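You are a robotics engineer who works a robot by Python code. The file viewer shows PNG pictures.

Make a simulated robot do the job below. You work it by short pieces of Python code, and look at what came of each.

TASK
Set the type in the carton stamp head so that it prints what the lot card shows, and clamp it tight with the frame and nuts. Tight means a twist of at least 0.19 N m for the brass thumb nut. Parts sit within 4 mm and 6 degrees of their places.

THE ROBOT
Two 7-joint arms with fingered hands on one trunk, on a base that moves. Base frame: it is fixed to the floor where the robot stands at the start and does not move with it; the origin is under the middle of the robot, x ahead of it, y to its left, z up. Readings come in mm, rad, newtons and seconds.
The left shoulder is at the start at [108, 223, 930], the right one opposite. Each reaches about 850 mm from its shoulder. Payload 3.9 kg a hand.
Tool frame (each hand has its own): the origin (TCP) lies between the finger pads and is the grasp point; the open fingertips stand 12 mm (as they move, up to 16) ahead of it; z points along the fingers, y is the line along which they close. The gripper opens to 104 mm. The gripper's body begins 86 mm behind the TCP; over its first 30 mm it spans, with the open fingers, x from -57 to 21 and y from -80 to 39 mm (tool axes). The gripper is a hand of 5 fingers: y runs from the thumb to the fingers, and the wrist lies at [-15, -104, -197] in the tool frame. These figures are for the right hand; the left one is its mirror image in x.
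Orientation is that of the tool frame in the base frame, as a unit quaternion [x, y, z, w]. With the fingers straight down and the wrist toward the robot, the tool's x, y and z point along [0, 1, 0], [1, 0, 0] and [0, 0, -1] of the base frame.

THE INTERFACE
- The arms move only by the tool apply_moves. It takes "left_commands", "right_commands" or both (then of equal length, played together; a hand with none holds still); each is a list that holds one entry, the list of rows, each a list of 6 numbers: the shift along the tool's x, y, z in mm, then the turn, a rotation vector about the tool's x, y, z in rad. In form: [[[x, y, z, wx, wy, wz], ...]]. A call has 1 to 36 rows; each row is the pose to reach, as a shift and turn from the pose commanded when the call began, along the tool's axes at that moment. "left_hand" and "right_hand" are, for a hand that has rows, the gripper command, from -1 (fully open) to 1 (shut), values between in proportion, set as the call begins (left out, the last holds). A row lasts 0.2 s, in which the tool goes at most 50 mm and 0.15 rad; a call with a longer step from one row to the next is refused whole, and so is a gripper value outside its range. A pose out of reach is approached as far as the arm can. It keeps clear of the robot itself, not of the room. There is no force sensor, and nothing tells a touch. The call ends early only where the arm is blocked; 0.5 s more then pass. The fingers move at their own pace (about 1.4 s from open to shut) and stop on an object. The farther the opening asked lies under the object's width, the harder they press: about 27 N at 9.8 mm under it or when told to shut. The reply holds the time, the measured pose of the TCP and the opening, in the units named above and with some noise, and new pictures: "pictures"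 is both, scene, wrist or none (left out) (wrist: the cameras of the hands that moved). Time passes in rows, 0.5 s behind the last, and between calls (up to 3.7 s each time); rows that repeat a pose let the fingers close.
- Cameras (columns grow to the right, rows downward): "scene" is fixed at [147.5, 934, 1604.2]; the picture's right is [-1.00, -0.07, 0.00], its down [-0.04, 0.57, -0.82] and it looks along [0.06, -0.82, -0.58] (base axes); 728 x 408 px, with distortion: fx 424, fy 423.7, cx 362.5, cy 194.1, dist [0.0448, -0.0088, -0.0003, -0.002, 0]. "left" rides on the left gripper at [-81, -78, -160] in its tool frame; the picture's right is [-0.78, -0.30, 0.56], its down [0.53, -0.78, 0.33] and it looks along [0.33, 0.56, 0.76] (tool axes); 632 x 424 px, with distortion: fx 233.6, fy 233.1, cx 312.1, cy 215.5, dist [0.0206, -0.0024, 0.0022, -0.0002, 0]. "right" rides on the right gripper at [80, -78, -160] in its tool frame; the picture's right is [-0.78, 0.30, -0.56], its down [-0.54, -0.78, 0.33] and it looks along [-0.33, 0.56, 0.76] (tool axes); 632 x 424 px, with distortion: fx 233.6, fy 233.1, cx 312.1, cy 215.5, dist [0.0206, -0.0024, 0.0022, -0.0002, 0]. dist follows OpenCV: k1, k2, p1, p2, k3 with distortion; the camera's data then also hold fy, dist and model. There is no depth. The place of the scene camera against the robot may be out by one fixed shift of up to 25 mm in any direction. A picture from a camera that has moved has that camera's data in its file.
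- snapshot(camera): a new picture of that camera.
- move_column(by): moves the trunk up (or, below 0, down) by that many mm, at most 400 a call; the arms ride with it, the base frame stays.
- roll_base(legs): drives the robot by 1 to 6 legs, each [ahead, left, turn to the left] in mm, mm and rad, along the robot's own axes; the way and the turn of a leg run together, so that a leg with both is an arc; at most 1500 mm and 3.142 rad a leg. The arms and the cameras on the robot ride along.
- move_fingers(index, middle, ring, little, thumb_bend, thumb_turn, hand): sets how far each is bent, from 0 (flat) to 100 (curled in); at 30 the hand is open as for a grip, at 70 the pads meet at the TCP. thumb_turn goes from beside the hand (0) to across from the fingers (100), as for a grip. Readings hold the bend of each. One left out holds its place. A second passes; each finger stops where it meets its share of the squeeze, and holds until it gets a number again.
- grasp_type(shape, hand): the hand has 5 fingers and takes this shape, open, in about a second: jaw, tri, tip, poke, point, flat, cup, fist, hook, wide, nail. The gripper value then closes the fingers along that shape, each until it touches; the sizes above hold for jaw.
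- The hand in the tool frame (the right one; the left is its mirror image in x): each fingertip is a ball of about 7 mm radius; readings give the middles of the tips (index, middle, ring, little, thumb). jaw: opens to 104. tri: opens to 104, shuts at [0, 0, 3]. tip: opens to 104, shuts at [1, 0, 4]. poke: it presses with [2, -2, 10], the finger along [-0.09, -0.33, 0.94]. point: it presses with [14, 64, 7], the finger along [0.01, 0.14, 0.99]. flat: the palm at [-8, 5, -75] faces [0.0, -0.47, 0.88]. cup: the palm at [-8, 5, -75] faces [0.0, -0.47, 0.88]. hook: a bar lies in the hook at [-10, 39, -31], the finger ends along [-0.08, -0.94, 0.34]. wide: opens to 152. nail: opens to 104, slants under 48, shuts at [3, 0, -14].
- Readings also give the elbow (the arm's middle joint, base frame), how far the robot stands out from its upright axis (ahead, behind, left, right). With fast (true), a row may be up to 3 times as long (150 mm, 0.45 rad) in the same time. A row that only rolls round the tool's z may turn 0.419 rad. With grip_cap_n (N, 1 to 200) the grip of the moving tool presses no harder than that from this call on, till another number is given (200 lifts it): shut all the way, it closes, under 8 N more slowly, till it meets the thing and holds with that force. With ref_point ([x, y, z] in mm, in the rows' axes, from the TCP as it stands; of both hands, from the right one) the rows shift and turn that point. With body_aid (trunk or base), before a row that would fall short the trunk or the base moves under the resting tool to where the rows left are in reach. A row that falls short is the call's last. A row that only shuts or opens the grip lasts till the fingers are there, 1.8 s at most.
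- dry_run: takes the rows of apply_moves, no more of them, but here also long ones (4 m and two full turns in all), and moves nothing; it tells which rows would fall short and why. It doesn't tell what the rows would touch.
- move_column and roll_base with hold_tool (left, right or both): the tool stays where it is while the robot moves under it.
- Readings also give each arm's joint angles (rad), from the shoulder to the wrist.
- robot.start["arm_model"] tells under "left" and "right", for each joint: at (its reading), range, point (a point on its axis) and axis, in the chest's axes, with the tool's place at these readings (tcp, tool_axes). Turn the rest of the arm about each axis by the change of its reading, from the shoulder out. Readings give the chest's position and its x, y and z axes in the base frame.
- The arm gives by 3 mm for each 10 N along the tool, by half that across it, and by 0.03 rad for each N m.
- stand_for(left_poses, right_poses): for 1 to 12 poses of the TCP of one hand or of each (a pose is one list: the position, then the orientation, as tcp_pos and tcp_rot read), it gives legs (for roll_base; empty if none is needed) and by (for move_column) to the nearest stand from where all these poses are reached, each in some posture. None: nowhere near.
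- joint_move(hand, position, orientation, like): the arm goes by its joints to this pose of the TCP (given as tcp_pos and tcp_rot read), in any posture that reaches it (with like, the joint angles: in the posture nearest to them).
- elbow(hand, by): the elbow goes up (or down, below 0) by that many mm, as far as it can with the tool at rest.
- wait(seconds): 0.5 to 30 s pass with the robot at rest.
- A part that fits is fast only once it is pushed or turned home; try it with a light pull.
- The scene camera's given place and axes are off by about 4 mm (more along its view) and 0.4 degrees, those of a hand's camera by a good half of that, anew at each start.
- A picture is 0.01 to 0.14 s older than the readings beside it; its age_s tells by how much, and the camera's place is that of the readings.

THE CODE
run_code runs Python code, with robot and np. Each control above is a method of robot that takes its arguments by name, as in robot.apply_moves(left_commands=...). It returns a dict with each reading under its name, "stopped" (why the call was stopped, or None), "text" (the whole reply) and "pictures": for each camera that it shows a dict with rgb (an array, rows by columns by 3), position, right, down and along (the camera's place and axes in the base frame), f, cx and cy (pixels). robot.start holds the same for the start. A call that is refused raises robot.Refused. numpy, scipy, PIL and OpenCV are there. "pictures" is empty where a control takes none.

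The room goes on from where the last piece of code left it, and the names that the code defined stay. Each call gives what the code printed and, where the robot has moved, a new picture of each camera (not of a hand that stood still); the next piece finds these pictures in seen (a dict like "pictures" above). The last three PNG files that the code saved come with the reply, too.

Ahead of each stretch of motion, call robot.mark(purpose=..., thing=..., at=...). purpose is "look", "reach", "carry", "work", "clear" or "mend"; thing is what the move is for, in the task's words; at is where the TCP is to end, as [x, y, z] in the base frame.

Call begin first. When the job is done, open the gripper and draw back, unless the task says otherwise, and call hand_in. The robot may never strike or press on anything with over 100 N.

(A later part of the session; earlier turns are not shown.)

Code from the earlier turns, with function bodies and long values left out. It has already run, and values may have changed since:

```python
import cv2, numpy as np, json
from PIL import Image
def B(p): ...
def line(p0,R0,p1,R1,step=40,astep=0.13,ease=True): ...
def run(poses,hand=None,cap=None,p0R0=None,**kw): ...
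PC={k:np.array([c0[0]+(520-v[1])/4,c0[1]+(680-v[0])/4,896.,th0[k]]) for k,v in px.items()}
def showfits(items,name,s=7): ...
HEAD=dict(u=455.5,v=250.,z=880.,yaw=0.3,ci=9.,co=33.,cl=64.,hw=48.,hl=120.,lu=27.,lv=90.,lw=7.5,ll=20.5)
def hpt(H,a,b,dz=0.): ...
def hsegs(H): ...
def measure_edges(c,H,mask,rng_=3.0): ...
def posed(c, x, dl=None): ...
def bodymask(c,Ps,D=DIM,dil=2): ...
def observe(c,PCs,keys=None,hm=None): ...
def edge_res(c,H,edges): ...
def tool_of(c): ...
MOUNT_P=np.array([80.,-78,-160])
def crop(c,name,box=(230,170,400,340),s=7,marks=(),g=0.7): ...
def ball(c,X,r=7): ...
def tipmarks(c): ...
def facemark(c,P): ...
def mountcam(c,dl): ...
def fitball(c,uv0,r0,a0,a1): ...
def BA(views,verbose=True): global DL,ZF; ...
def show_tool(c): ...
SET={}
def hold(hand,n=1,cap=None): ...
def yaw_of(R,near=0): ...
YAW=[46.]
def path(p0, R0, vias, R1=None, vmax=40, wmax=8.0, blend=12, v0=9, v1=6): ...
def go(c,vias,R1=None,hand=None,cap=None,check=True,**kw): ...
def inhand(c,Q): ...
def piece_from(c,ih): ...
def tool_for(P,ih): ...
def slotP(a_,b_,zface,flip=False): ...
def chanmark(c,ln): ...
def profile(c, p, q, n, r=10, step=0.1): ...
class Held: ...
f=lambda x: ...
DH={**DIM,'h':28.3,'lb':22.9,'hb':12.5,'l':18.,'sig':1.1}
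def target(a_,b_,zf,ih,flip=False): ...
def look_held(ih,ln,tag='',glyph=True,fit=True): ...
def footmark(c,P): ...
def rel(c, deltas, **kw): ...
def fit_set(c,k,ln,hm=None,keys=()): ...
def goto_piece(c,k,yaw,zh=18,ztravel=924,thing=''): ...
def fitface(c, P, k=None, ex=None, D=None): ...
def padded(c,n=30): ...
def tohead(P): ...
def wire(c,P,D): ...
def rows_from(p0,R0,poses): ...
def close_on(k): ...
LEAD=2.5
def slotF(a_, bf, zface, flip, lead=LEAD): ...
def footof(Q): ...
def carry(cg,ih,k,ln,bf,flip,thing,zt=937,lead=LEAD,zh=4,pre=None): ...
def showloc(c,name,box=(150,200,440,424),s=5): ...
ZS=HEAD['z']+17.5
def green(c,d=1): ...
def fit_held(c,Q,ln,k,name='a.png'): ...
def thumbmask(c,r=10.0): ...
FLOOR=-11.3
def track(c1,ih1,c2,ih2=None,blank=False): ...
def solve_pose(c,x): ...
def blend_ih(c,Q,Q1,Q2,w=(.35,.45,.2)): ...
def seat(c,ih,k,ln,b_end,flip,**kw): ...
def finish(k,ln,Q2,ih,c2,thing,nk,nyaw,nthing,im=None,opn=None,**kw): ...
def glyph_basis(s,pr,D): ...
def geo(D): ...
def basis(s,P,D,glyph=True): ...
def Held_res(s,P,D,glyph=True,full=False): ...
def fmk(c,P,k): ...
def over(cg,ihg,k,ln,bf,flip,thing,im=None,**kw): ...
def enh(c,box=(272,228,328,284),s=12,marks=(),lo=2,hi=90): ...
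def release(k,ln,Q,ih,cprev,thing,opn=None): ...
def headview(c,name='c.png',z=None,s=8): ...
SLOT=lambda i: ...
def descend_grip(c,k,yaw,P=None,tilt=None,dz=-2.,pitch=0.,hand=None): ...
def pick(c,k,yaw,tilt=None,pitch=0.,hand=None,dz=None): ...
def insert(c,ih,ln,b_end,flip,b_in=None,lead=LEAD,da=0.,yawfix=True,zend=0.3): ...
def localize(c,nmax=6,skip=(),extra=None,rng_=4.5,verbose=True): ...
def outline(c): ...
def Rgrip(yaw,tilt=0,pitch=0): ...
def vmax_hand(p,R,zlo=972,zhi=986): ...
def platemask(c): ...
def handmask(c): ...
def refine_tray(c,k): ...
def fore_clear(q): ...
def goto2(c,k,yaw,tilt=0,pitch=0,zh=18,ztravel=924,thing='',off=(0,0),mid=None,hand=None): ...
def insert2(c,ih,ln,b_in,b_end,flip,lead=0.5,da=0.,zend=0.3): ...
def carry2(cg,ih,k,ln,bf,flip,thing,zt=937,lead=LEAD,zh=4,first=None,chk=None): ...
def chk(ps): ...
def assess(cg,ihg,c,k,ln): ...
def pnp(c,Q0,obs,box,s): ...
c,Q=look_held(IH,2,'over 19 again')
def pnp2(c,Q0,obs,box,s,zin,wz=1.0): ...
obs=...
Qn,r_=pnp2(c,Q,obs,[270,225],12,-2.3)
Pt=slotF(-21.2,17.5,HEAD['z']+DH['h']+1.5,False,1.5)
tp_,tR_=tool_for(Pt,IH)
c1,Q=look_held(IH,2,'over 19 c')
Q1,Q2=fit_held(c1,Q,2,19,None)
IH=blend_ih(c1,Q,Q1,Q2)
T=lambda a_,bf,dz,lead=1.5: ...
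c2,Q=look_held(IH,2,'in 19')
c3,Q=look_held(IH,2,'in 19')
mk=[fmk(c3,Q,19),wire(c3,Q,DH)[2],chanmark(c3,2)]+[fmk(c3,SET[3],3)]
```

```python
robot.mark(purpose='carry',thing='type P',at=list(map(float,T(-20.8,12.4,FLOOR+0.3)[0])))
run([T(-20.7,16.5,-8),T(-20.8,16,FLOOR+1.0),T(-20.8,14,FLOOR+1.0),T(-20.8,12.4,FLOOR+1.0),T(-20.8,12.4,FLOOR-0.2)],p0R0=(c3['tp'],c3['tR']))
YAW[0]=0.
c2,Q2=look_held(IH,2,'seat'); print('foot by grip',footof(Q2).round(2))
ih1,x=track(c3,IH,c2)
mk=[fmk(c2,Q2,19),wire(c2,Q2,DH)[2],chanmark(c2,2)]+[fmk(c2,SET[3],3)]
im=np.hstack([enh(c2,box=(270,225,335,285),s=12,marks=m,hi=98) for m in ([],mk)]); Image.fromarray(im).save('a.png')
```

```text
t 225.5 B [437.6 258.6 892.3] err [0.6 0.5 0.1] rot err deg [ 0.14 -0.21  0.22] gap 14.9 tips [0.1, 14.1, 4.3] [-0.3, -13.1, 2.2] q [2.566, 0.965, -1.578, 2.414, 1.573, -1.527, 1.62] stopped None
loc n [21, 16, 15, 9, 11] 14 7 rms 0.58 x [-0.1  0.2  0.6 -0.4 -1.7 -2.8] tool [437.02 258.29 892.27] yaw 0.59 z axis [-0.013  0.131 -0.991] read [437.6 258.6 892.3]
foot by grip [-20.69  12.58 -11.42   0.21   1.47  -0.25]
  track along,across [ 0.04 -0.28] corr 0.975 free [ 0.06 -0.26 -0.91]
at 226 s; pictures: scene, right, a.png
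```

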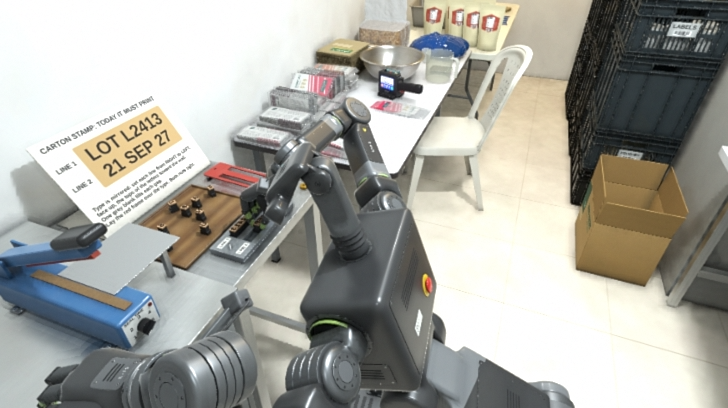

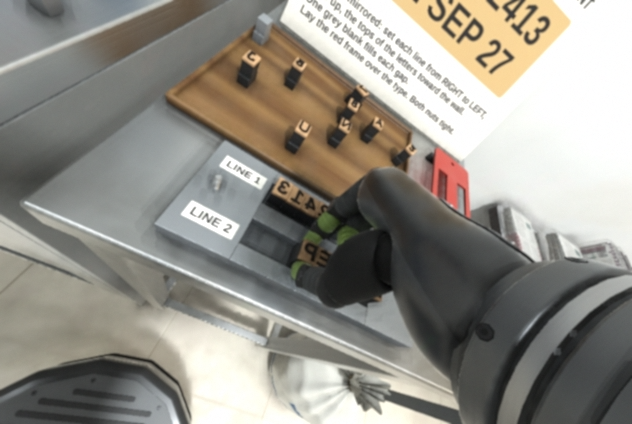

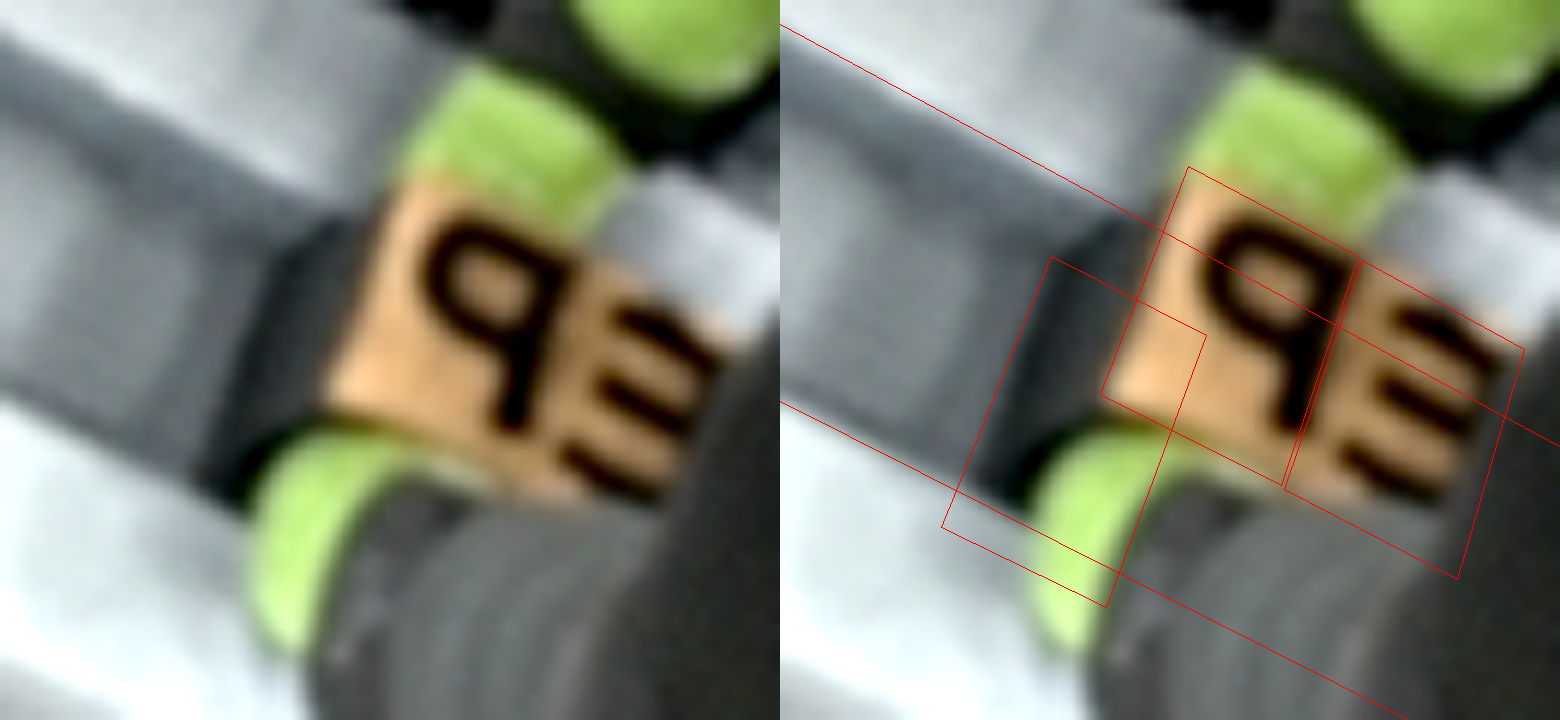

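```python
cr=finish(19,2,Q2,IH,c2,'type P',None,0,'',None,opn=0.56)
SET[19]=slotP(-21,SLOT(5),ZS,False)
c=goto2(cr,7,-0.5,0,0,thing='grey blank')
Q=refine_tray(c,7)
crop(c,'b.png',box=(180,150,400,330),s=5,marks=tipmarks(c)+[fmk(c,PC[7],7)]); None
```

```text
t 226.9 B [437.7 258.4 892.2] err [ 0.1 -0.2 -0.1] rot err deg [-0.1   0.06  0.1 ] gap 22.7 tips [-0.1, 19.2, 4.1] [0.0, -19.3, 2.9] q [2.566, 0.965, -1.578, 2.416, 1.573, -1.527, 1.62] stopped None
loc n [21, 16, 15, 9, 11] 13 6 rms 0.55 x [ 0.   0.2  0.7 -0.5 -1.  -2.6] tool [437.08 258.01 892.17] yaw 0.6 z axis [-0.013  0.13  -0.991] read [437.7 258.4 892.2]
  track along,across [-0.16 -0.17] corr 0.985 free [-0.17 -0.19  0.76]
settled: by letter [-21.16  13.41]  by face [-20.58  12.68] 1.0
t 230.2 B [702.1 419.1 910.2] err [ 1.5 -1.6 -0.1] rot err deg [ 0.48  0.07 -0.05] gap 23.0 tips [-0.1, 19.2, 4.1] [0.0, -19.3, 2.9] q [2.36, 0.176, -1.714, 1.127, 1.417, -1.381, 1.098] stopped None
14 rows
loc n [9, 10, 11] 0 0 rms 0.68 x [ 0.9 -0.1  0.1  0.5 -0.9 -0.5] tool [702.1  419.86 909.68] yaw -0.5 z axis [-0.001  0.006 -1.   ] read [702.1 419.1 910.2]
piece 7 [701.51 420.57 892.3    0.14] was [701.25 420.66 892.3   -0.51] e 0.021
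at 230 s; pictures: scene, right, a.png, b.png
```

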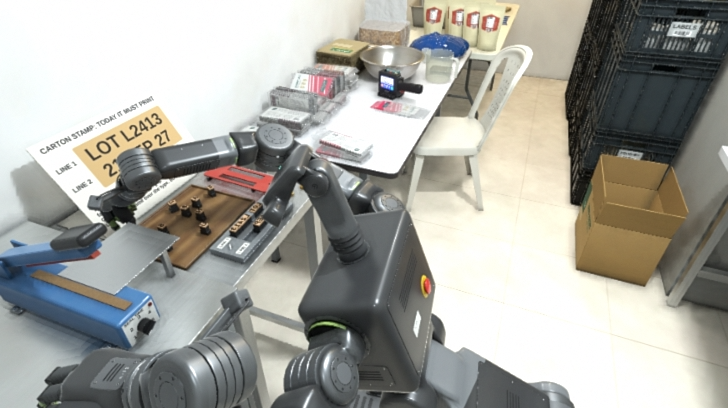

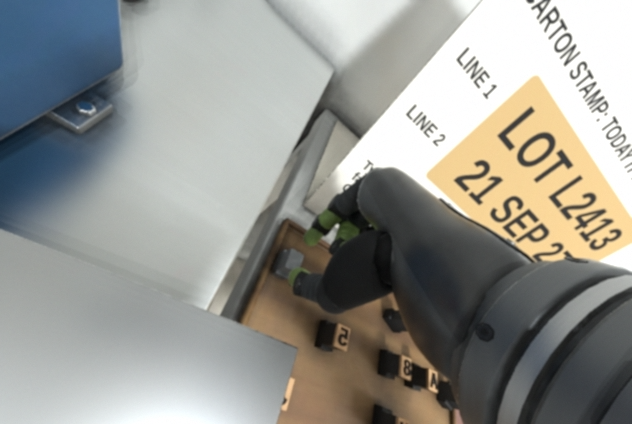

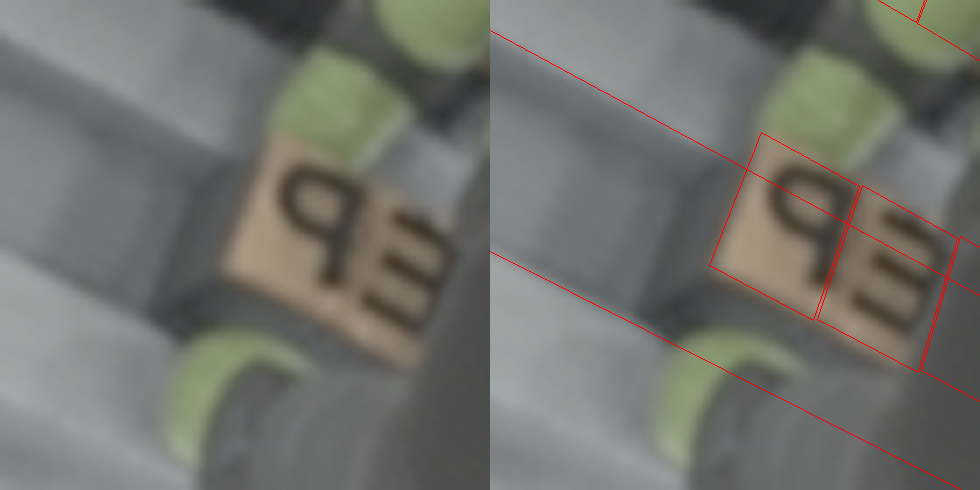

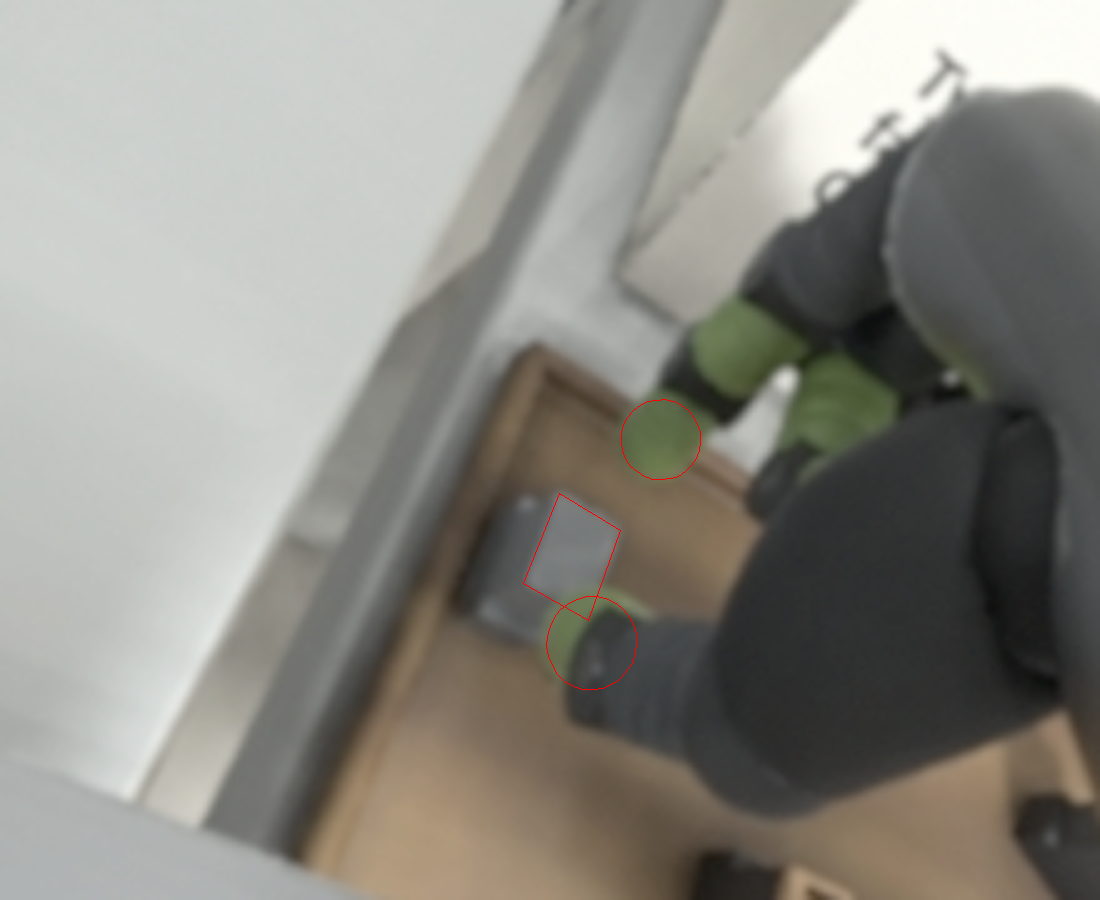

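```python
cg,ihg,im=pick(c,7,-0.2,hand=0.52)
Image.fromarray(im).save('a.png')
```

```text
piece 7 [701.51 420.57 892.3    0.14] was [701.25 420.66 892.3   -0.51] e 0.021
t 231.5 B [699.8 421.1 889.3] err [-0.8  0.5  0.3] rot err deg [-0.07 -0.09 -0.35] gap 25.2 tips [0.1, 20.1, 3.6] [0.3, -20.9, 3.0] q [2.332, 0.185, -1.726, 1.169, 1.384, -1.367, 1.138] stopped None
loc n [9, 10] 0 0 rms 0.36 x [ 1.  -0.7  0.2 -0.2 -0.7  0.5] tool [700.83 421.54 889.27] yaw -0.41 z axis [ 0.003 -0.003 -1.   ] read [699.8 421.1 889.3]
off target (tool axes) [ 0.92  0.14 -0.27]
piece 7 [701.74 420.74 892.3   -1.09] was [701.25 420.66 892.3   -0.51] e 0.018
t 232.9 B [699.6 421.2 889.4] err [-0.3  0.1  0.1] rot err deg [0. 0. 0.] gap 14.1 tips [1.0, 13.2, 4.1] [0.0, -14.7, 3.1] q [2.332, 0.185, -1.726, 1.169, 1.386, -1.367, 1.136] stopped None
loc n [9, 10] 0 0 rms 0.34 x [ 0.9 -0.1  0.7 -0.9 -0.4 -0. ] tool [700.3  422.07 889.88] yaw -0.41 z axis [ 0.002 -0.004 -1.   ] read [699.6 421.2 889.4]
piece 7 [700.27 420.77 892.3    4.48] was [701.25 420.66 892.3   -0.51] e 0.012
in hand [-1.38 -0.19 -2.41]
at 233 s; pictures: scene, right, a.png
```

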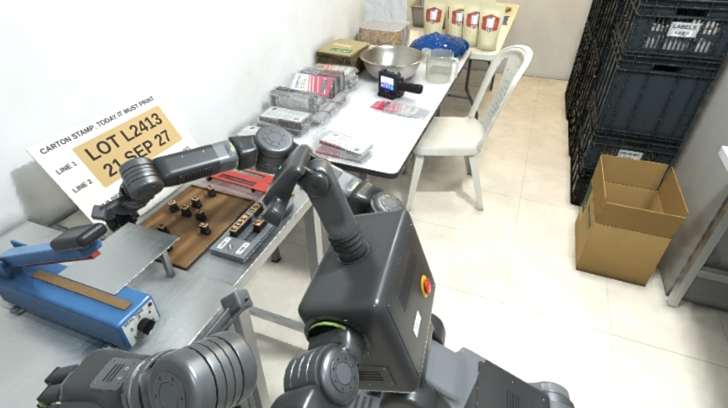

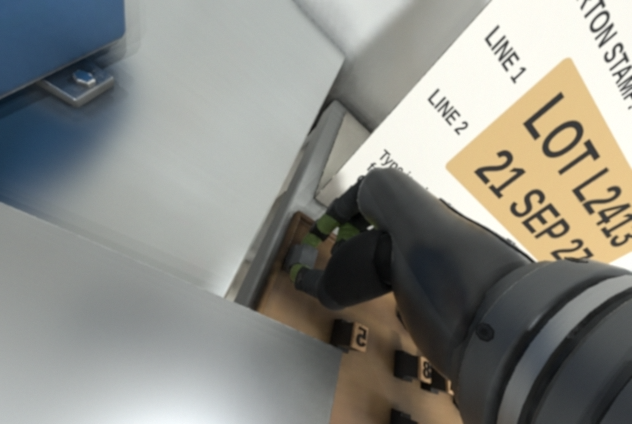

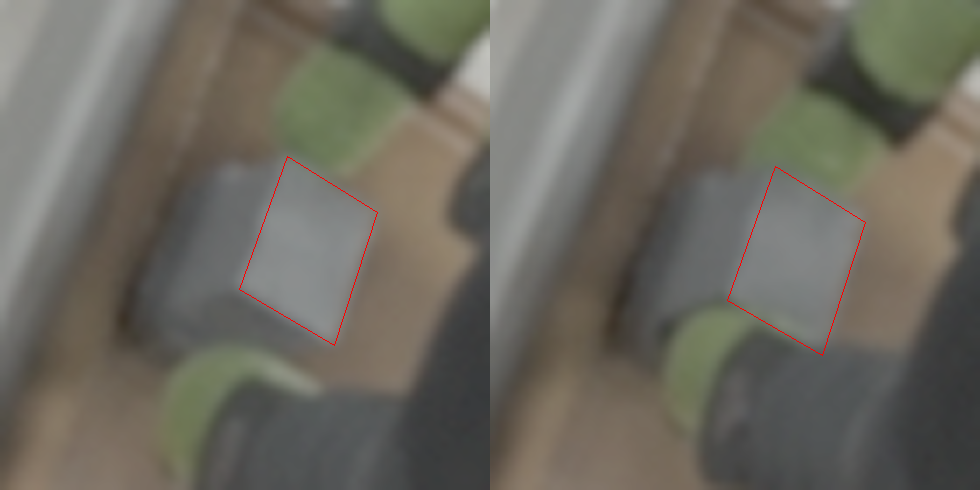

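```python
d=(ihg[0]-MOUNT_P); d/=d[2]; ihg=(ihg[0]-0.5*d,ihg[1]); print(ihg[0])
c,Q=carry2(cg,ihg,7,2,SLOT(6)+4,False,'grey blank',first=[(0,-4,937)],zh=3.5)
IH,Q,Q1,Q2=assess(cg,ihg,c,7,2)
```

```text
[-1.118 -0.437 -2.912]
t 236.9 B [440.6 277.8 907.2] err [ 1.5 -3.   0.3] rot err deg [-0.07  0.35 -0.03] gap 13.6 tips [1.0, 13.2, 4.1] [0.0, -14.7, 3.1] q [2.641, 0.744, -1.6, 2.307, 1.632, -1.658, 1.63] stopped None
14 rows
loc n [21, 15, 16, 9, 4] 13 6 rms 0.69 x [ 1.   0.7  0.5  0.7 -1.  -1.4] tool [438.99 278.09 907.49] yaw 0.04 z axis [-0.004 -0.05  -0.999] read [440.6 277.8 907.2]
foot by grip [-21.31  28.61   4.11  -0.06   2.62   0.37] want [-21.    31.3    3.53   0.     2.5   -0.01]
  track along,across [0.06 0.75] corr 0.472 free [ -0.41   1.45 -13.89]
foot tracked [-21.31  28.61   4.11  -0.06   2.62   0.37]
foot fit3 [-20.55  29.5    4.11   4.15   2.64   0.18] e 0.0216  fit5 [-19.17  29.56   4.4    5.94   1.41  -8.51] e 0.0205
at 237 s; pictures: scene, right, a.png
```

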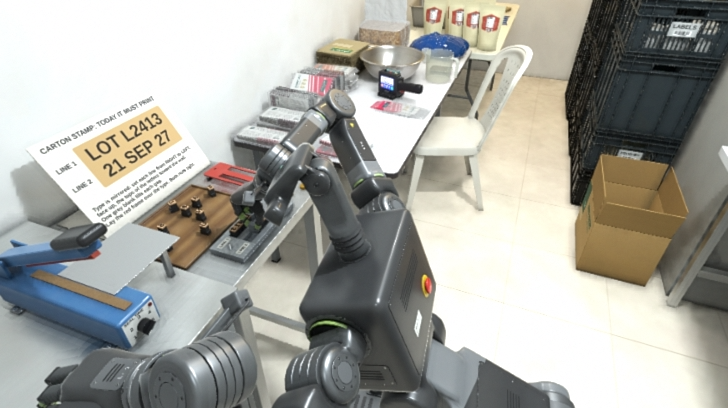

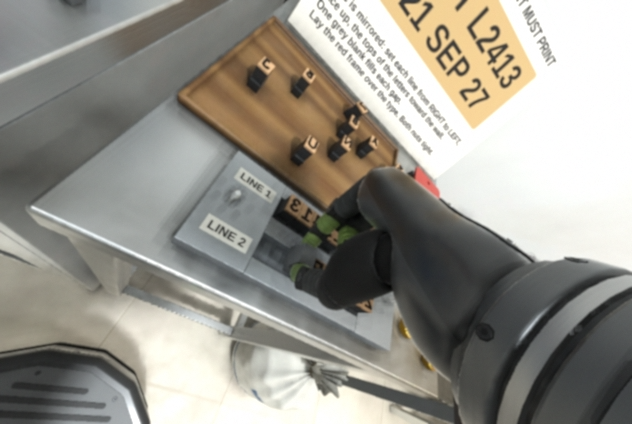

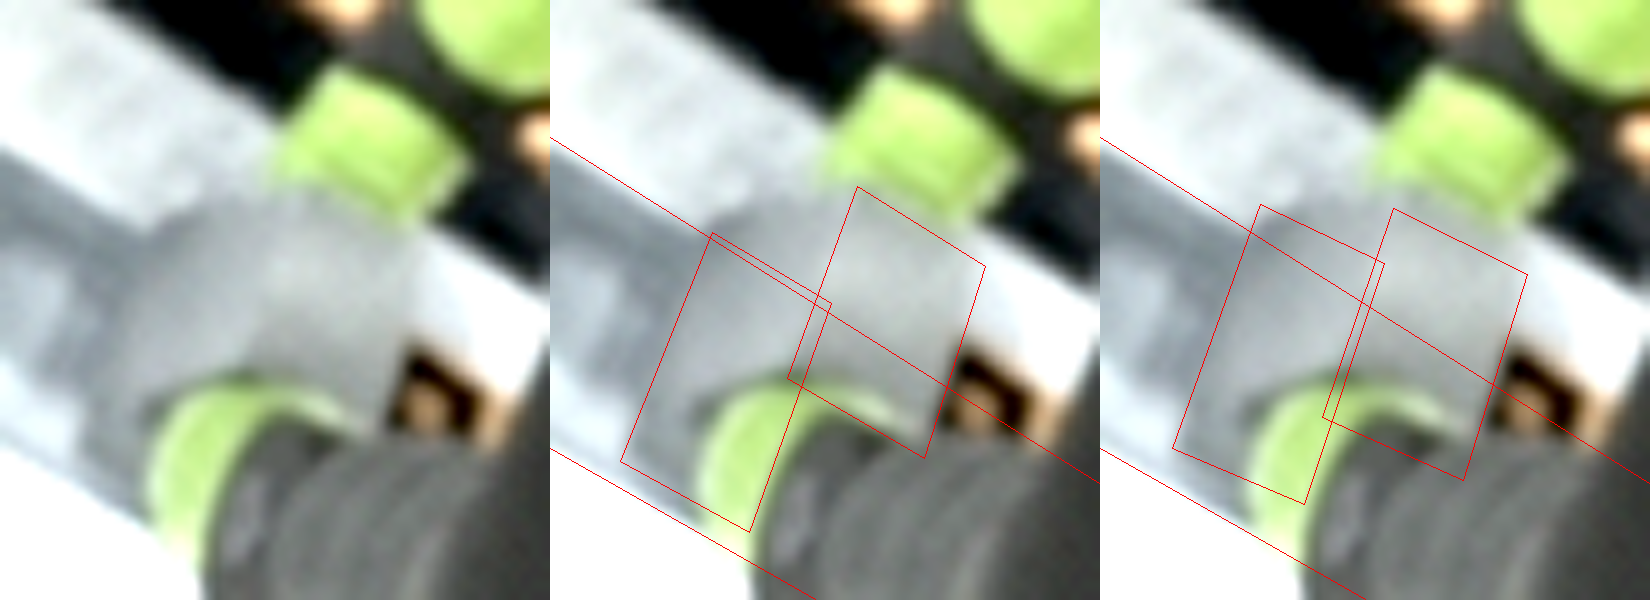

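```python
IH=blend_ih(c,Q,Q1,Q2,w=(.5,.5,0))
def mkT(ih,flip=False,lead=LEAD): return lambda a_,bf,dz: tool_for(slotF(a_,bf,HEAD['z']+DH['h']+dz,flip,lead),ih)
def fingershift(c1,c2):
    out=[]
    for box in ((286,266,302,284),(304,230,324,247)):
        x0,y0,x1,y1=box; r=[]
        for c in (c1,c2):
            a_=c['rgb'][y0:y1,x0:x1].astype(float); g=np.clip((a_[...,1]-a_[...,2])/(a_[...,1]+10)-0.12,0,.2)*(a_[...,1]>a_[...,0]); Y,X=np.mgrid[:g.shape[0],:g.shape[1]]
            r.append(np.array([(g*X).sum(),(g*Y).sum()])/g.sum())
        out.append((r[1]-r[0]).round(2))
    return out
T=mkT(IH); b0=SLOT(6)+3
run([T(-21,b0,2),T(-21,b0,0.3),T(-21,b0,-3.2)],p0R0=(c['tp'],c['tR'])); YAW[0]=0.
c1,Q=look_held(IH,2,'in 7'); print('foot by grip',footof(Q).round(2),'finger shift',fingershift(c,c1))
mk=[fmk(c1,Q,7),wire(c1,Q,DH)[2],chanmark(c1,2)]+[fmk(c1,SET[19],19)]
Image.fromarray(np.hstack([enh(c1,box=(270,225,335,285),s=12,marks=m,hi=98) for m in ([],mk)])).save('a.png')
```

```text
foot used [-20.9   29.05   4.11   0.84   2.63   0.33]
t 237.8 B [439.4 280.  900.3] err [0.6 0.7 0.1] rot err deg [ 0.25 -0.19  0.15] gap 13.6 tips [1.0, 13.2, 4.1] [0.0, -14.7, 3.1] q [2.63, 0.737, -1.611, 2.328, 1.609, -1.655, 1.67] stopped None
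loc n [21, 15, 16, 9, 4] 11 6 rms 0.82 x [ 0.1  1.4  1.6  0.3  0.  -1.9] tool [438.45 279.75 900.02] yaw -0.75 z axis [ 0.003 -0.045 -0.999] read [439.4 280.  900.3]
foot by grip [-21.24  30.85  -3.37   0.04   2.34  -0.11] finger shift [array([-0.06,  0.18]), array([0.04, 0.01])]
at 238 s; pictures: scene, right, a.png
```

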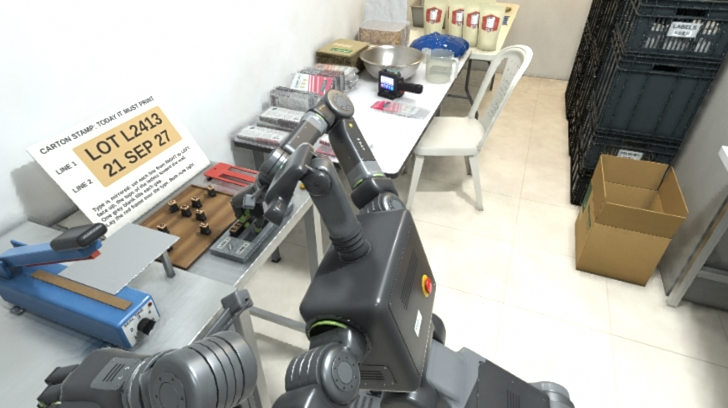

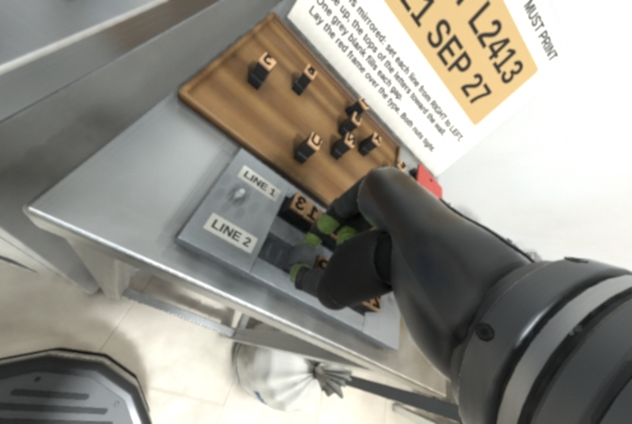

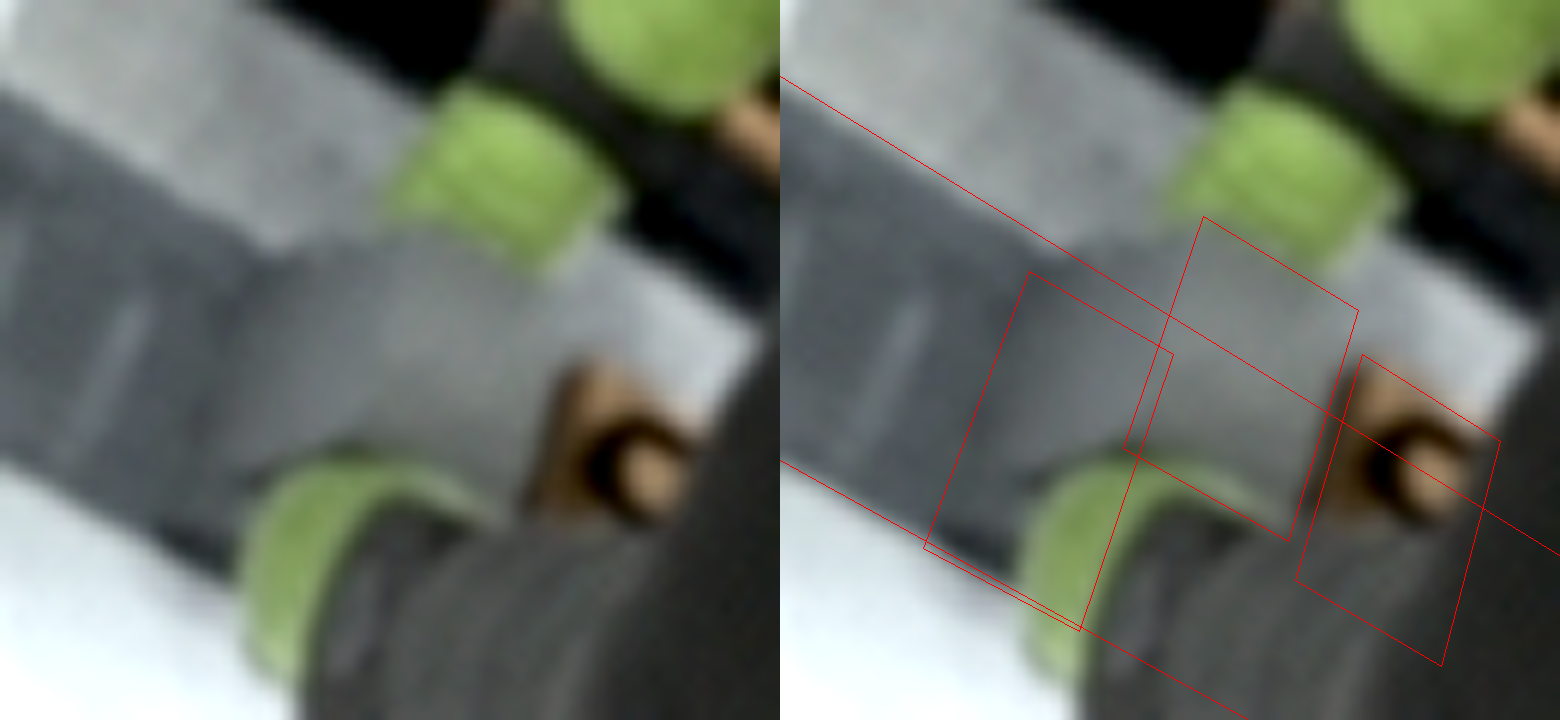

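```python
be=SLOT(6)-1.0
run([T(-21,b0,-7),T(-21,b0,FLOOR+1.3),T(-21,(b0+be)/2,FLOOR+1.3),T(-21,be,FLOOR+1.3),T(-21,be,FLOOR+0.3)],p0R0=(c1['tp'],c1['tR']))
c2,Q2=look_held(IH,2,'seat'); print('foot by grip',footof(Q2).round(2),'want',be,'finger shift',fingershift(c,c2))
mk=[fmk(c2,Q2,7),wire(c2,Q2,DH)[2],chanmark(c2,2)]+[fmk(c2,SET[19],19)]
Image.fromarray(np.hstack([enh(c2,box=(270,225,335,285),s=12,marks=m,hi=98) for m in ([],mk)])).save('a.png')
```

```text
t 239.2 B [439.6 274.5 892. ] err [ 0.8 -0.8 -0.4] rot err deg [ 0.16 -0.13  0.15] gap 13.6 tips [1.0, 13.2, 4.1] [0.0, -14.7, 3.1] q [2.616, 0.754, -1.618, 2.349, 1.59, -1.651, 1.674] stopped None
loc n [21, 15, 16, 9, 10] 12 6 rms 0.78 x [-0.1  2.  -0.1 -0.3 -1.1 -2.1] tool [438.5  275.19 892.71] yaw -0.67 z axis [ 0.004 -0.047 -0.999] read [439.6 274.5 892. ]
foot by grip [-21.19  26.25 -10.68   0.12   2.44  -0.17] want 26.30000000000001 finger shift [array([-0.2 ,  0.41]), array([0.04, 0.13])]
at 239 s; pictures: scene, right, a.png
```

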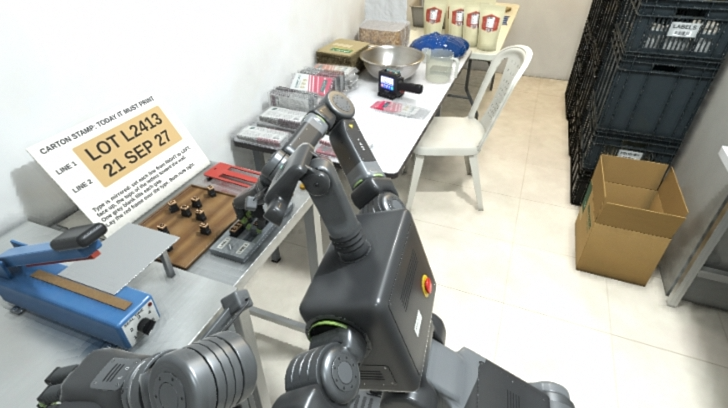

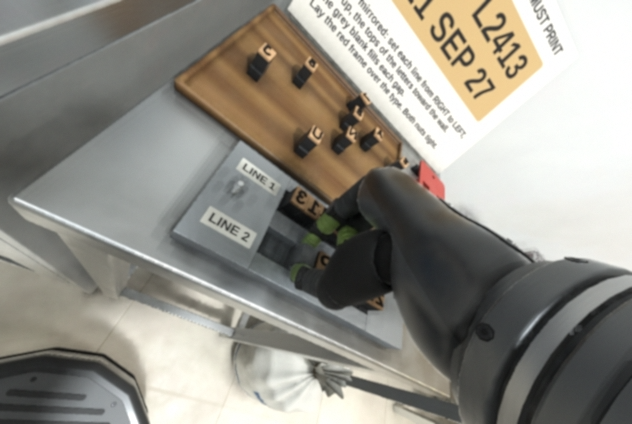

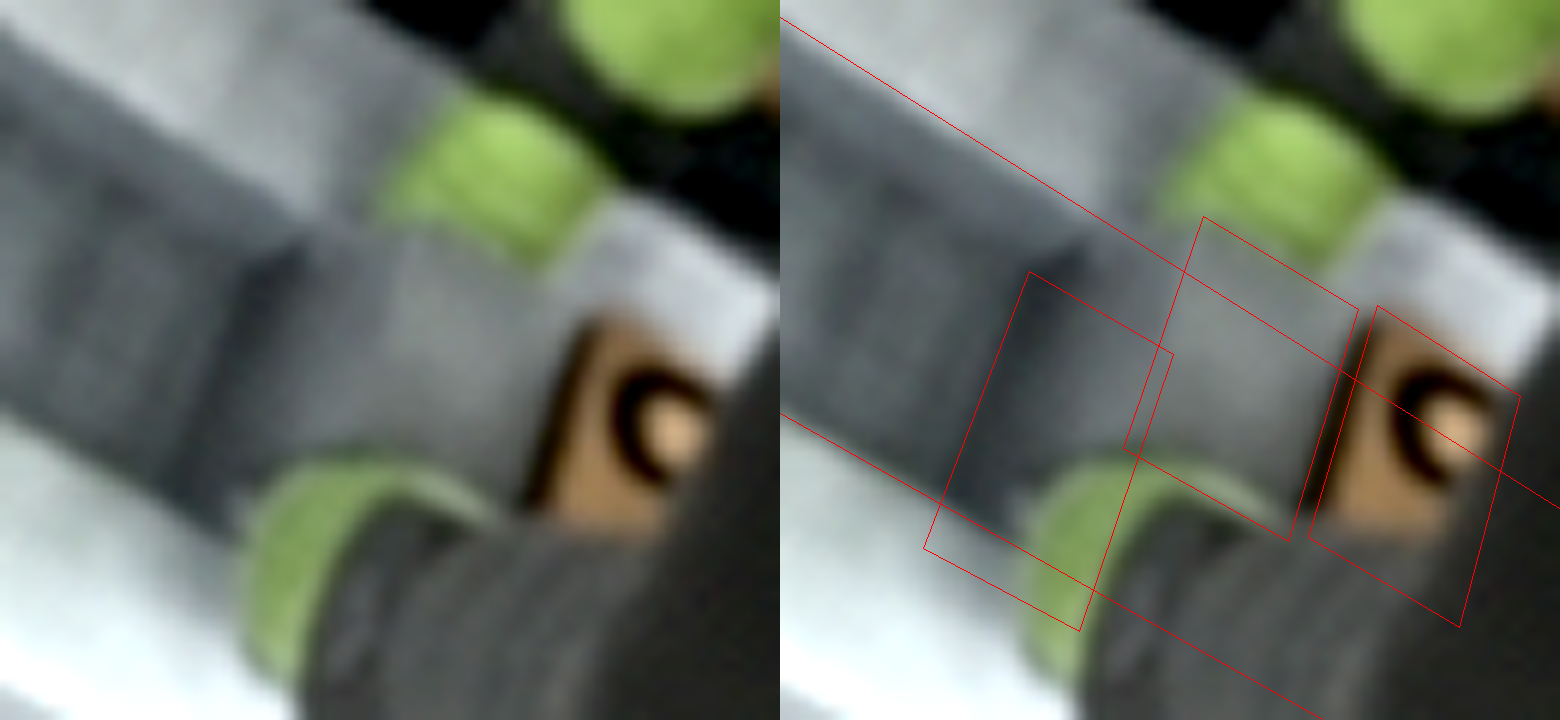

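```python
cr=finish(7,2,Q2,IH,c2,'grey blank',None,0,'',None,opn=0.57)
SET[7]=slotP(-21,SLOT(6),ZS,False)
c=goto2(cr,13,-25.4,0,0,thing='type 2')
Q=refine_tray(c,13)
crop(c,'b.png',box=(180,150,400,330),s=5,marks=tipmarks(c)+[fmk(c,PC[13],13)]); None
```

```text
t 240.5 B [439.7 274.4 892. ] err [ 0.1 -0.1  0. ] rot err deg [0. 0. 0.] gap 22.0 tips [-0.3, 17.5, 4.1] [-0.3, -18.5, 2.9] q [2.616, 0.754, -1.618, 2.349, 1.588, -1.651, 1.674] stopped None
loc n [21, 15, 16, 9, 10] 12 6 rms 0.78 x [-0.   2.  -0.1 -0.  -1.2 -2.2] tool [438.54 275.16 892.71] yaw -0.68 z axis [ 0.005 -0.046 -0.999] read [439.7 274.4 892. ]
t 243.4 B [658.8 167.2 909.8] err [ 0.6 -0.2 -0.5] rot err deg [0.02 0.32 0.32] gap 22.1 tips [-0.3, 17.5, 4.1] [-0.3, -18.5, 2.9] q [2.475, 0.773, -1.792, 1.628, 1.339, -1.592, 1.346] stopped None
12 rows
loc n [16, 10, 11, 4] 0 0 rms 0.42 x [ 0.1 -0.7 -0.3 -0.5 -0.1 -2.7] tool [659.74 167.3  909.2 ] yaw -25.15 z axis [-0.007 -0.001 -1.   ] read [658.8 167.2 909.8]
piece 13 [659.18 168.21 892.3  -22.37] was [658.8  167.08 892.3  -25.42] e 0.055
at 243 s; pictures: scene, right, a.png, b.png
```

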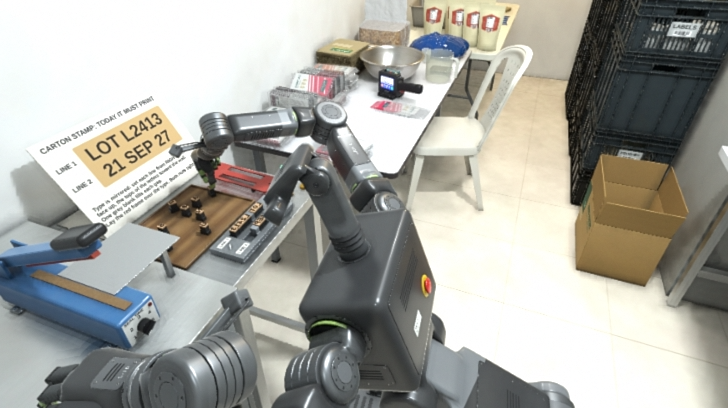

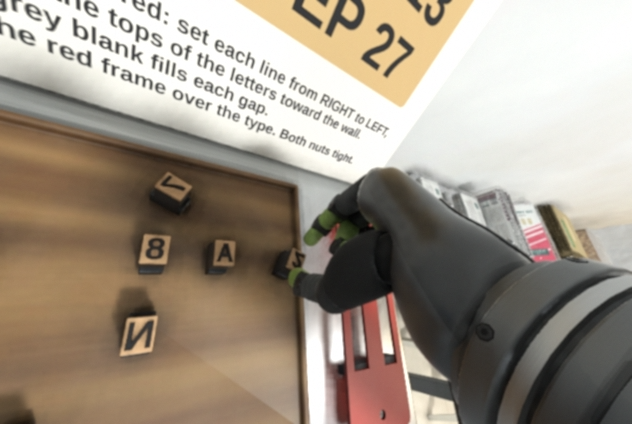

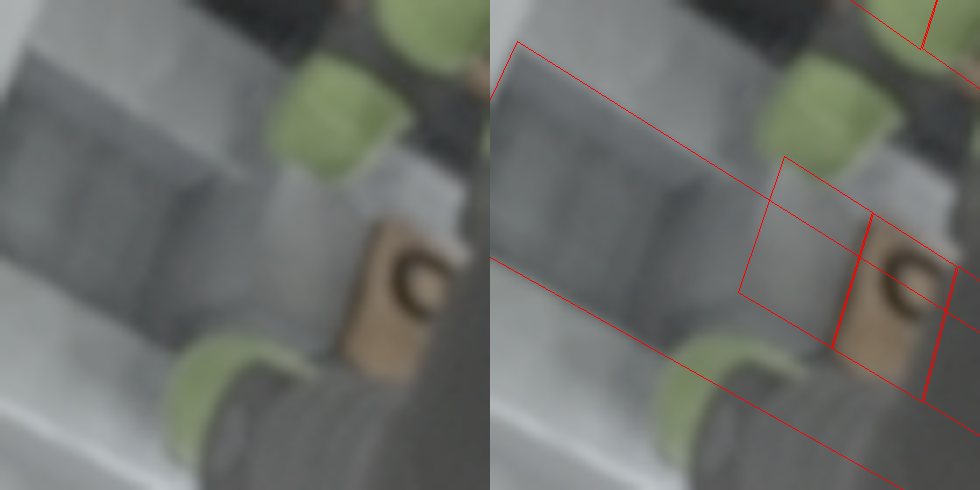

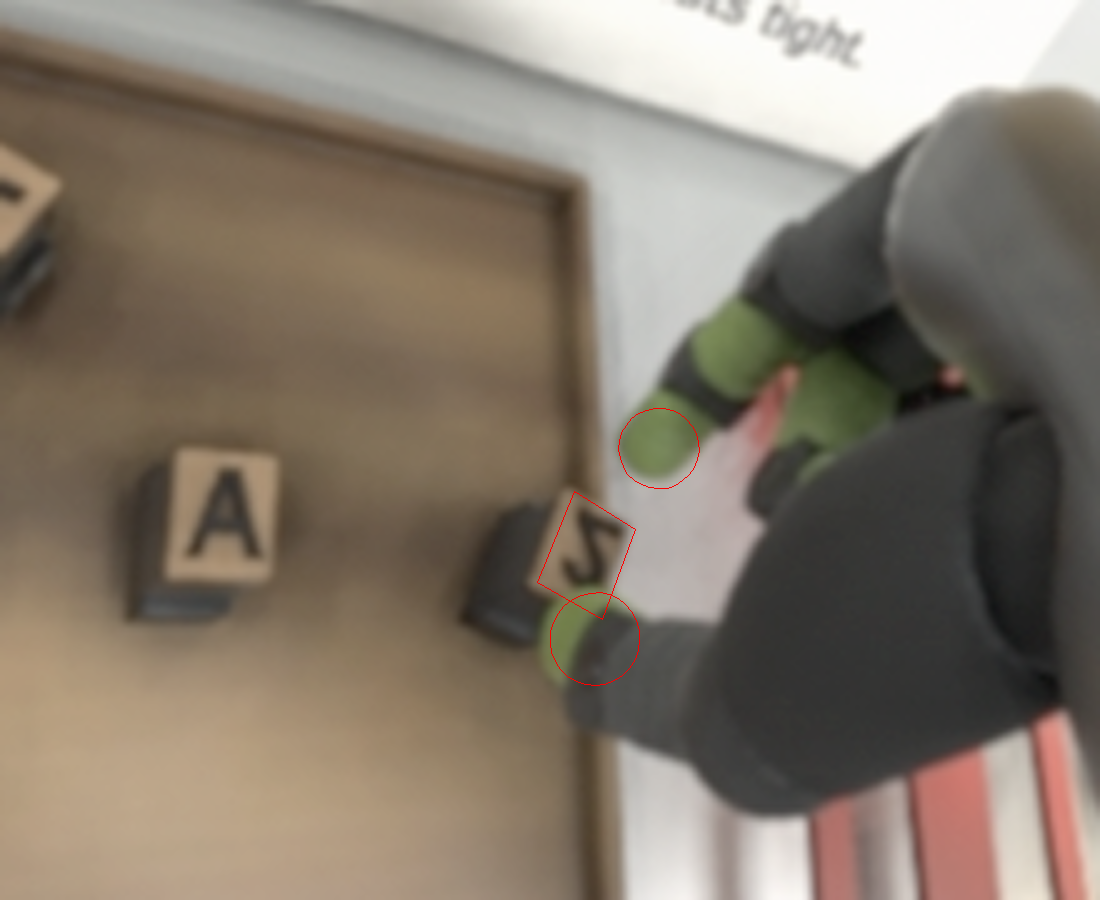

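```python
PC[13][:2]=[659.0,167.8]
cg,ihg,im=pick(c,13,-24.5,hand=0.52)
Image.fromarray(im).save('b.png')
c,Q=carry2(cg,ihg,13,2,SLOT(7)+5,True,'type 2',zh=3.5)
IH,Q,Q1,Q2=assess(cg,ihg,c,13,2)
```

```text
piece 13 [659.21 168.18 892.3  -22.4 ] was [659.   167.8  892.3  -25.42] e 0.053
t 245.4 B [657.3 168.1 891.1] err [-1.2 -0.1  0.3] rot err deg [ 0.08 -0.09 -0.11] gap 24.2 tips [0.1, 19.0, 3.3] [0.2, -19.6, 2.4] q [2.438, 0.792, -1.808, 1.674, 1.307, -1.555, 1.381] stopped None
loc n [16, 10, 11, 4] 0 0 rms 1.62 x [-0.1  0.6 -2.9  0.2 -0.2 -0.4] tool [658.48 167.83 889.92] yaw -24.65 z axis [ 0.002 -0.    -1.   ] read [657.3 168.1 891.1]
off target (tool axes) [-0.41  0.2   0.88]
piece 13 [659.83 169.53 892.3  -21.42] was [659.   167.8  892.3  -25.42] e 0.057
t 247.4 B [657.4 168.5 890.9] err [ 0.1  0.3 -0.2] rot err deg [0. 0. 0.] gap 14.5 tips [0.7, 13.4, 3.9] [-0.7, -15.9, 2.2] q [2.436, 0.792, -1.808, 1.674, 1.306, -1.555, 1.382] stopped None
loc n [16, 10, 11, 4] 0 0 rms 1.28 x [-0.2  0.7 -2.4  0.3 -0.1 -0.9] tool [658.33 168.25 890.19] yaw -24.68 z axis [ 0.002 -0.    -1.   ] read [657.4 168.5 890.9]
  track along,across [-0.39 -0.31] corr 0.977 free [-0.39 -0.31 -0.02]
in hand [ 0.62  0.44 -2.11]
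t 254.3 B [439.4 295.7 908.2] err [0.4 0.3 0.5] rot err deg [ 0.24 -0.13 -0.11] gap 14.6 tips [1.1, 12.4, 4.5] [-0.7, -15.9, 2.2] q [2.283, 0.501, -1.515, 1.574, 2.545, -1.976, -1.681] stopped None
32 rows
loc n [] 1 1 rms 0.21 x [-0.2 -0.6  0.1 -0.5  0.2  0. ] tool [438.   294.22 907.97] yaw 179.98 z axis [-0.    -0.039 -0.999] read [439.4 295.7 908.2]
foot by grip [-21.99  45.4    3.74  -0.15   2.19  -0.08] want [-21.    46.35   3.53   0.     2.5   -0.01]
  track along,across [-2.58 -2.64] corr 0.026 free [-2.8  -2.44 15.16]
foot tracked [-19.4   48.03   3.64  -0.15   2.19  -0.08]
foot fit3 [-20.7   47.44   3.64  -2.83   2.19   0.02] e 0.0015  fit5 [-24.24  51.06   3.87  -1.58  -4.94   5.65] e 0.0014
at 254 s; pictures: scene, right, b.png, a.png
```

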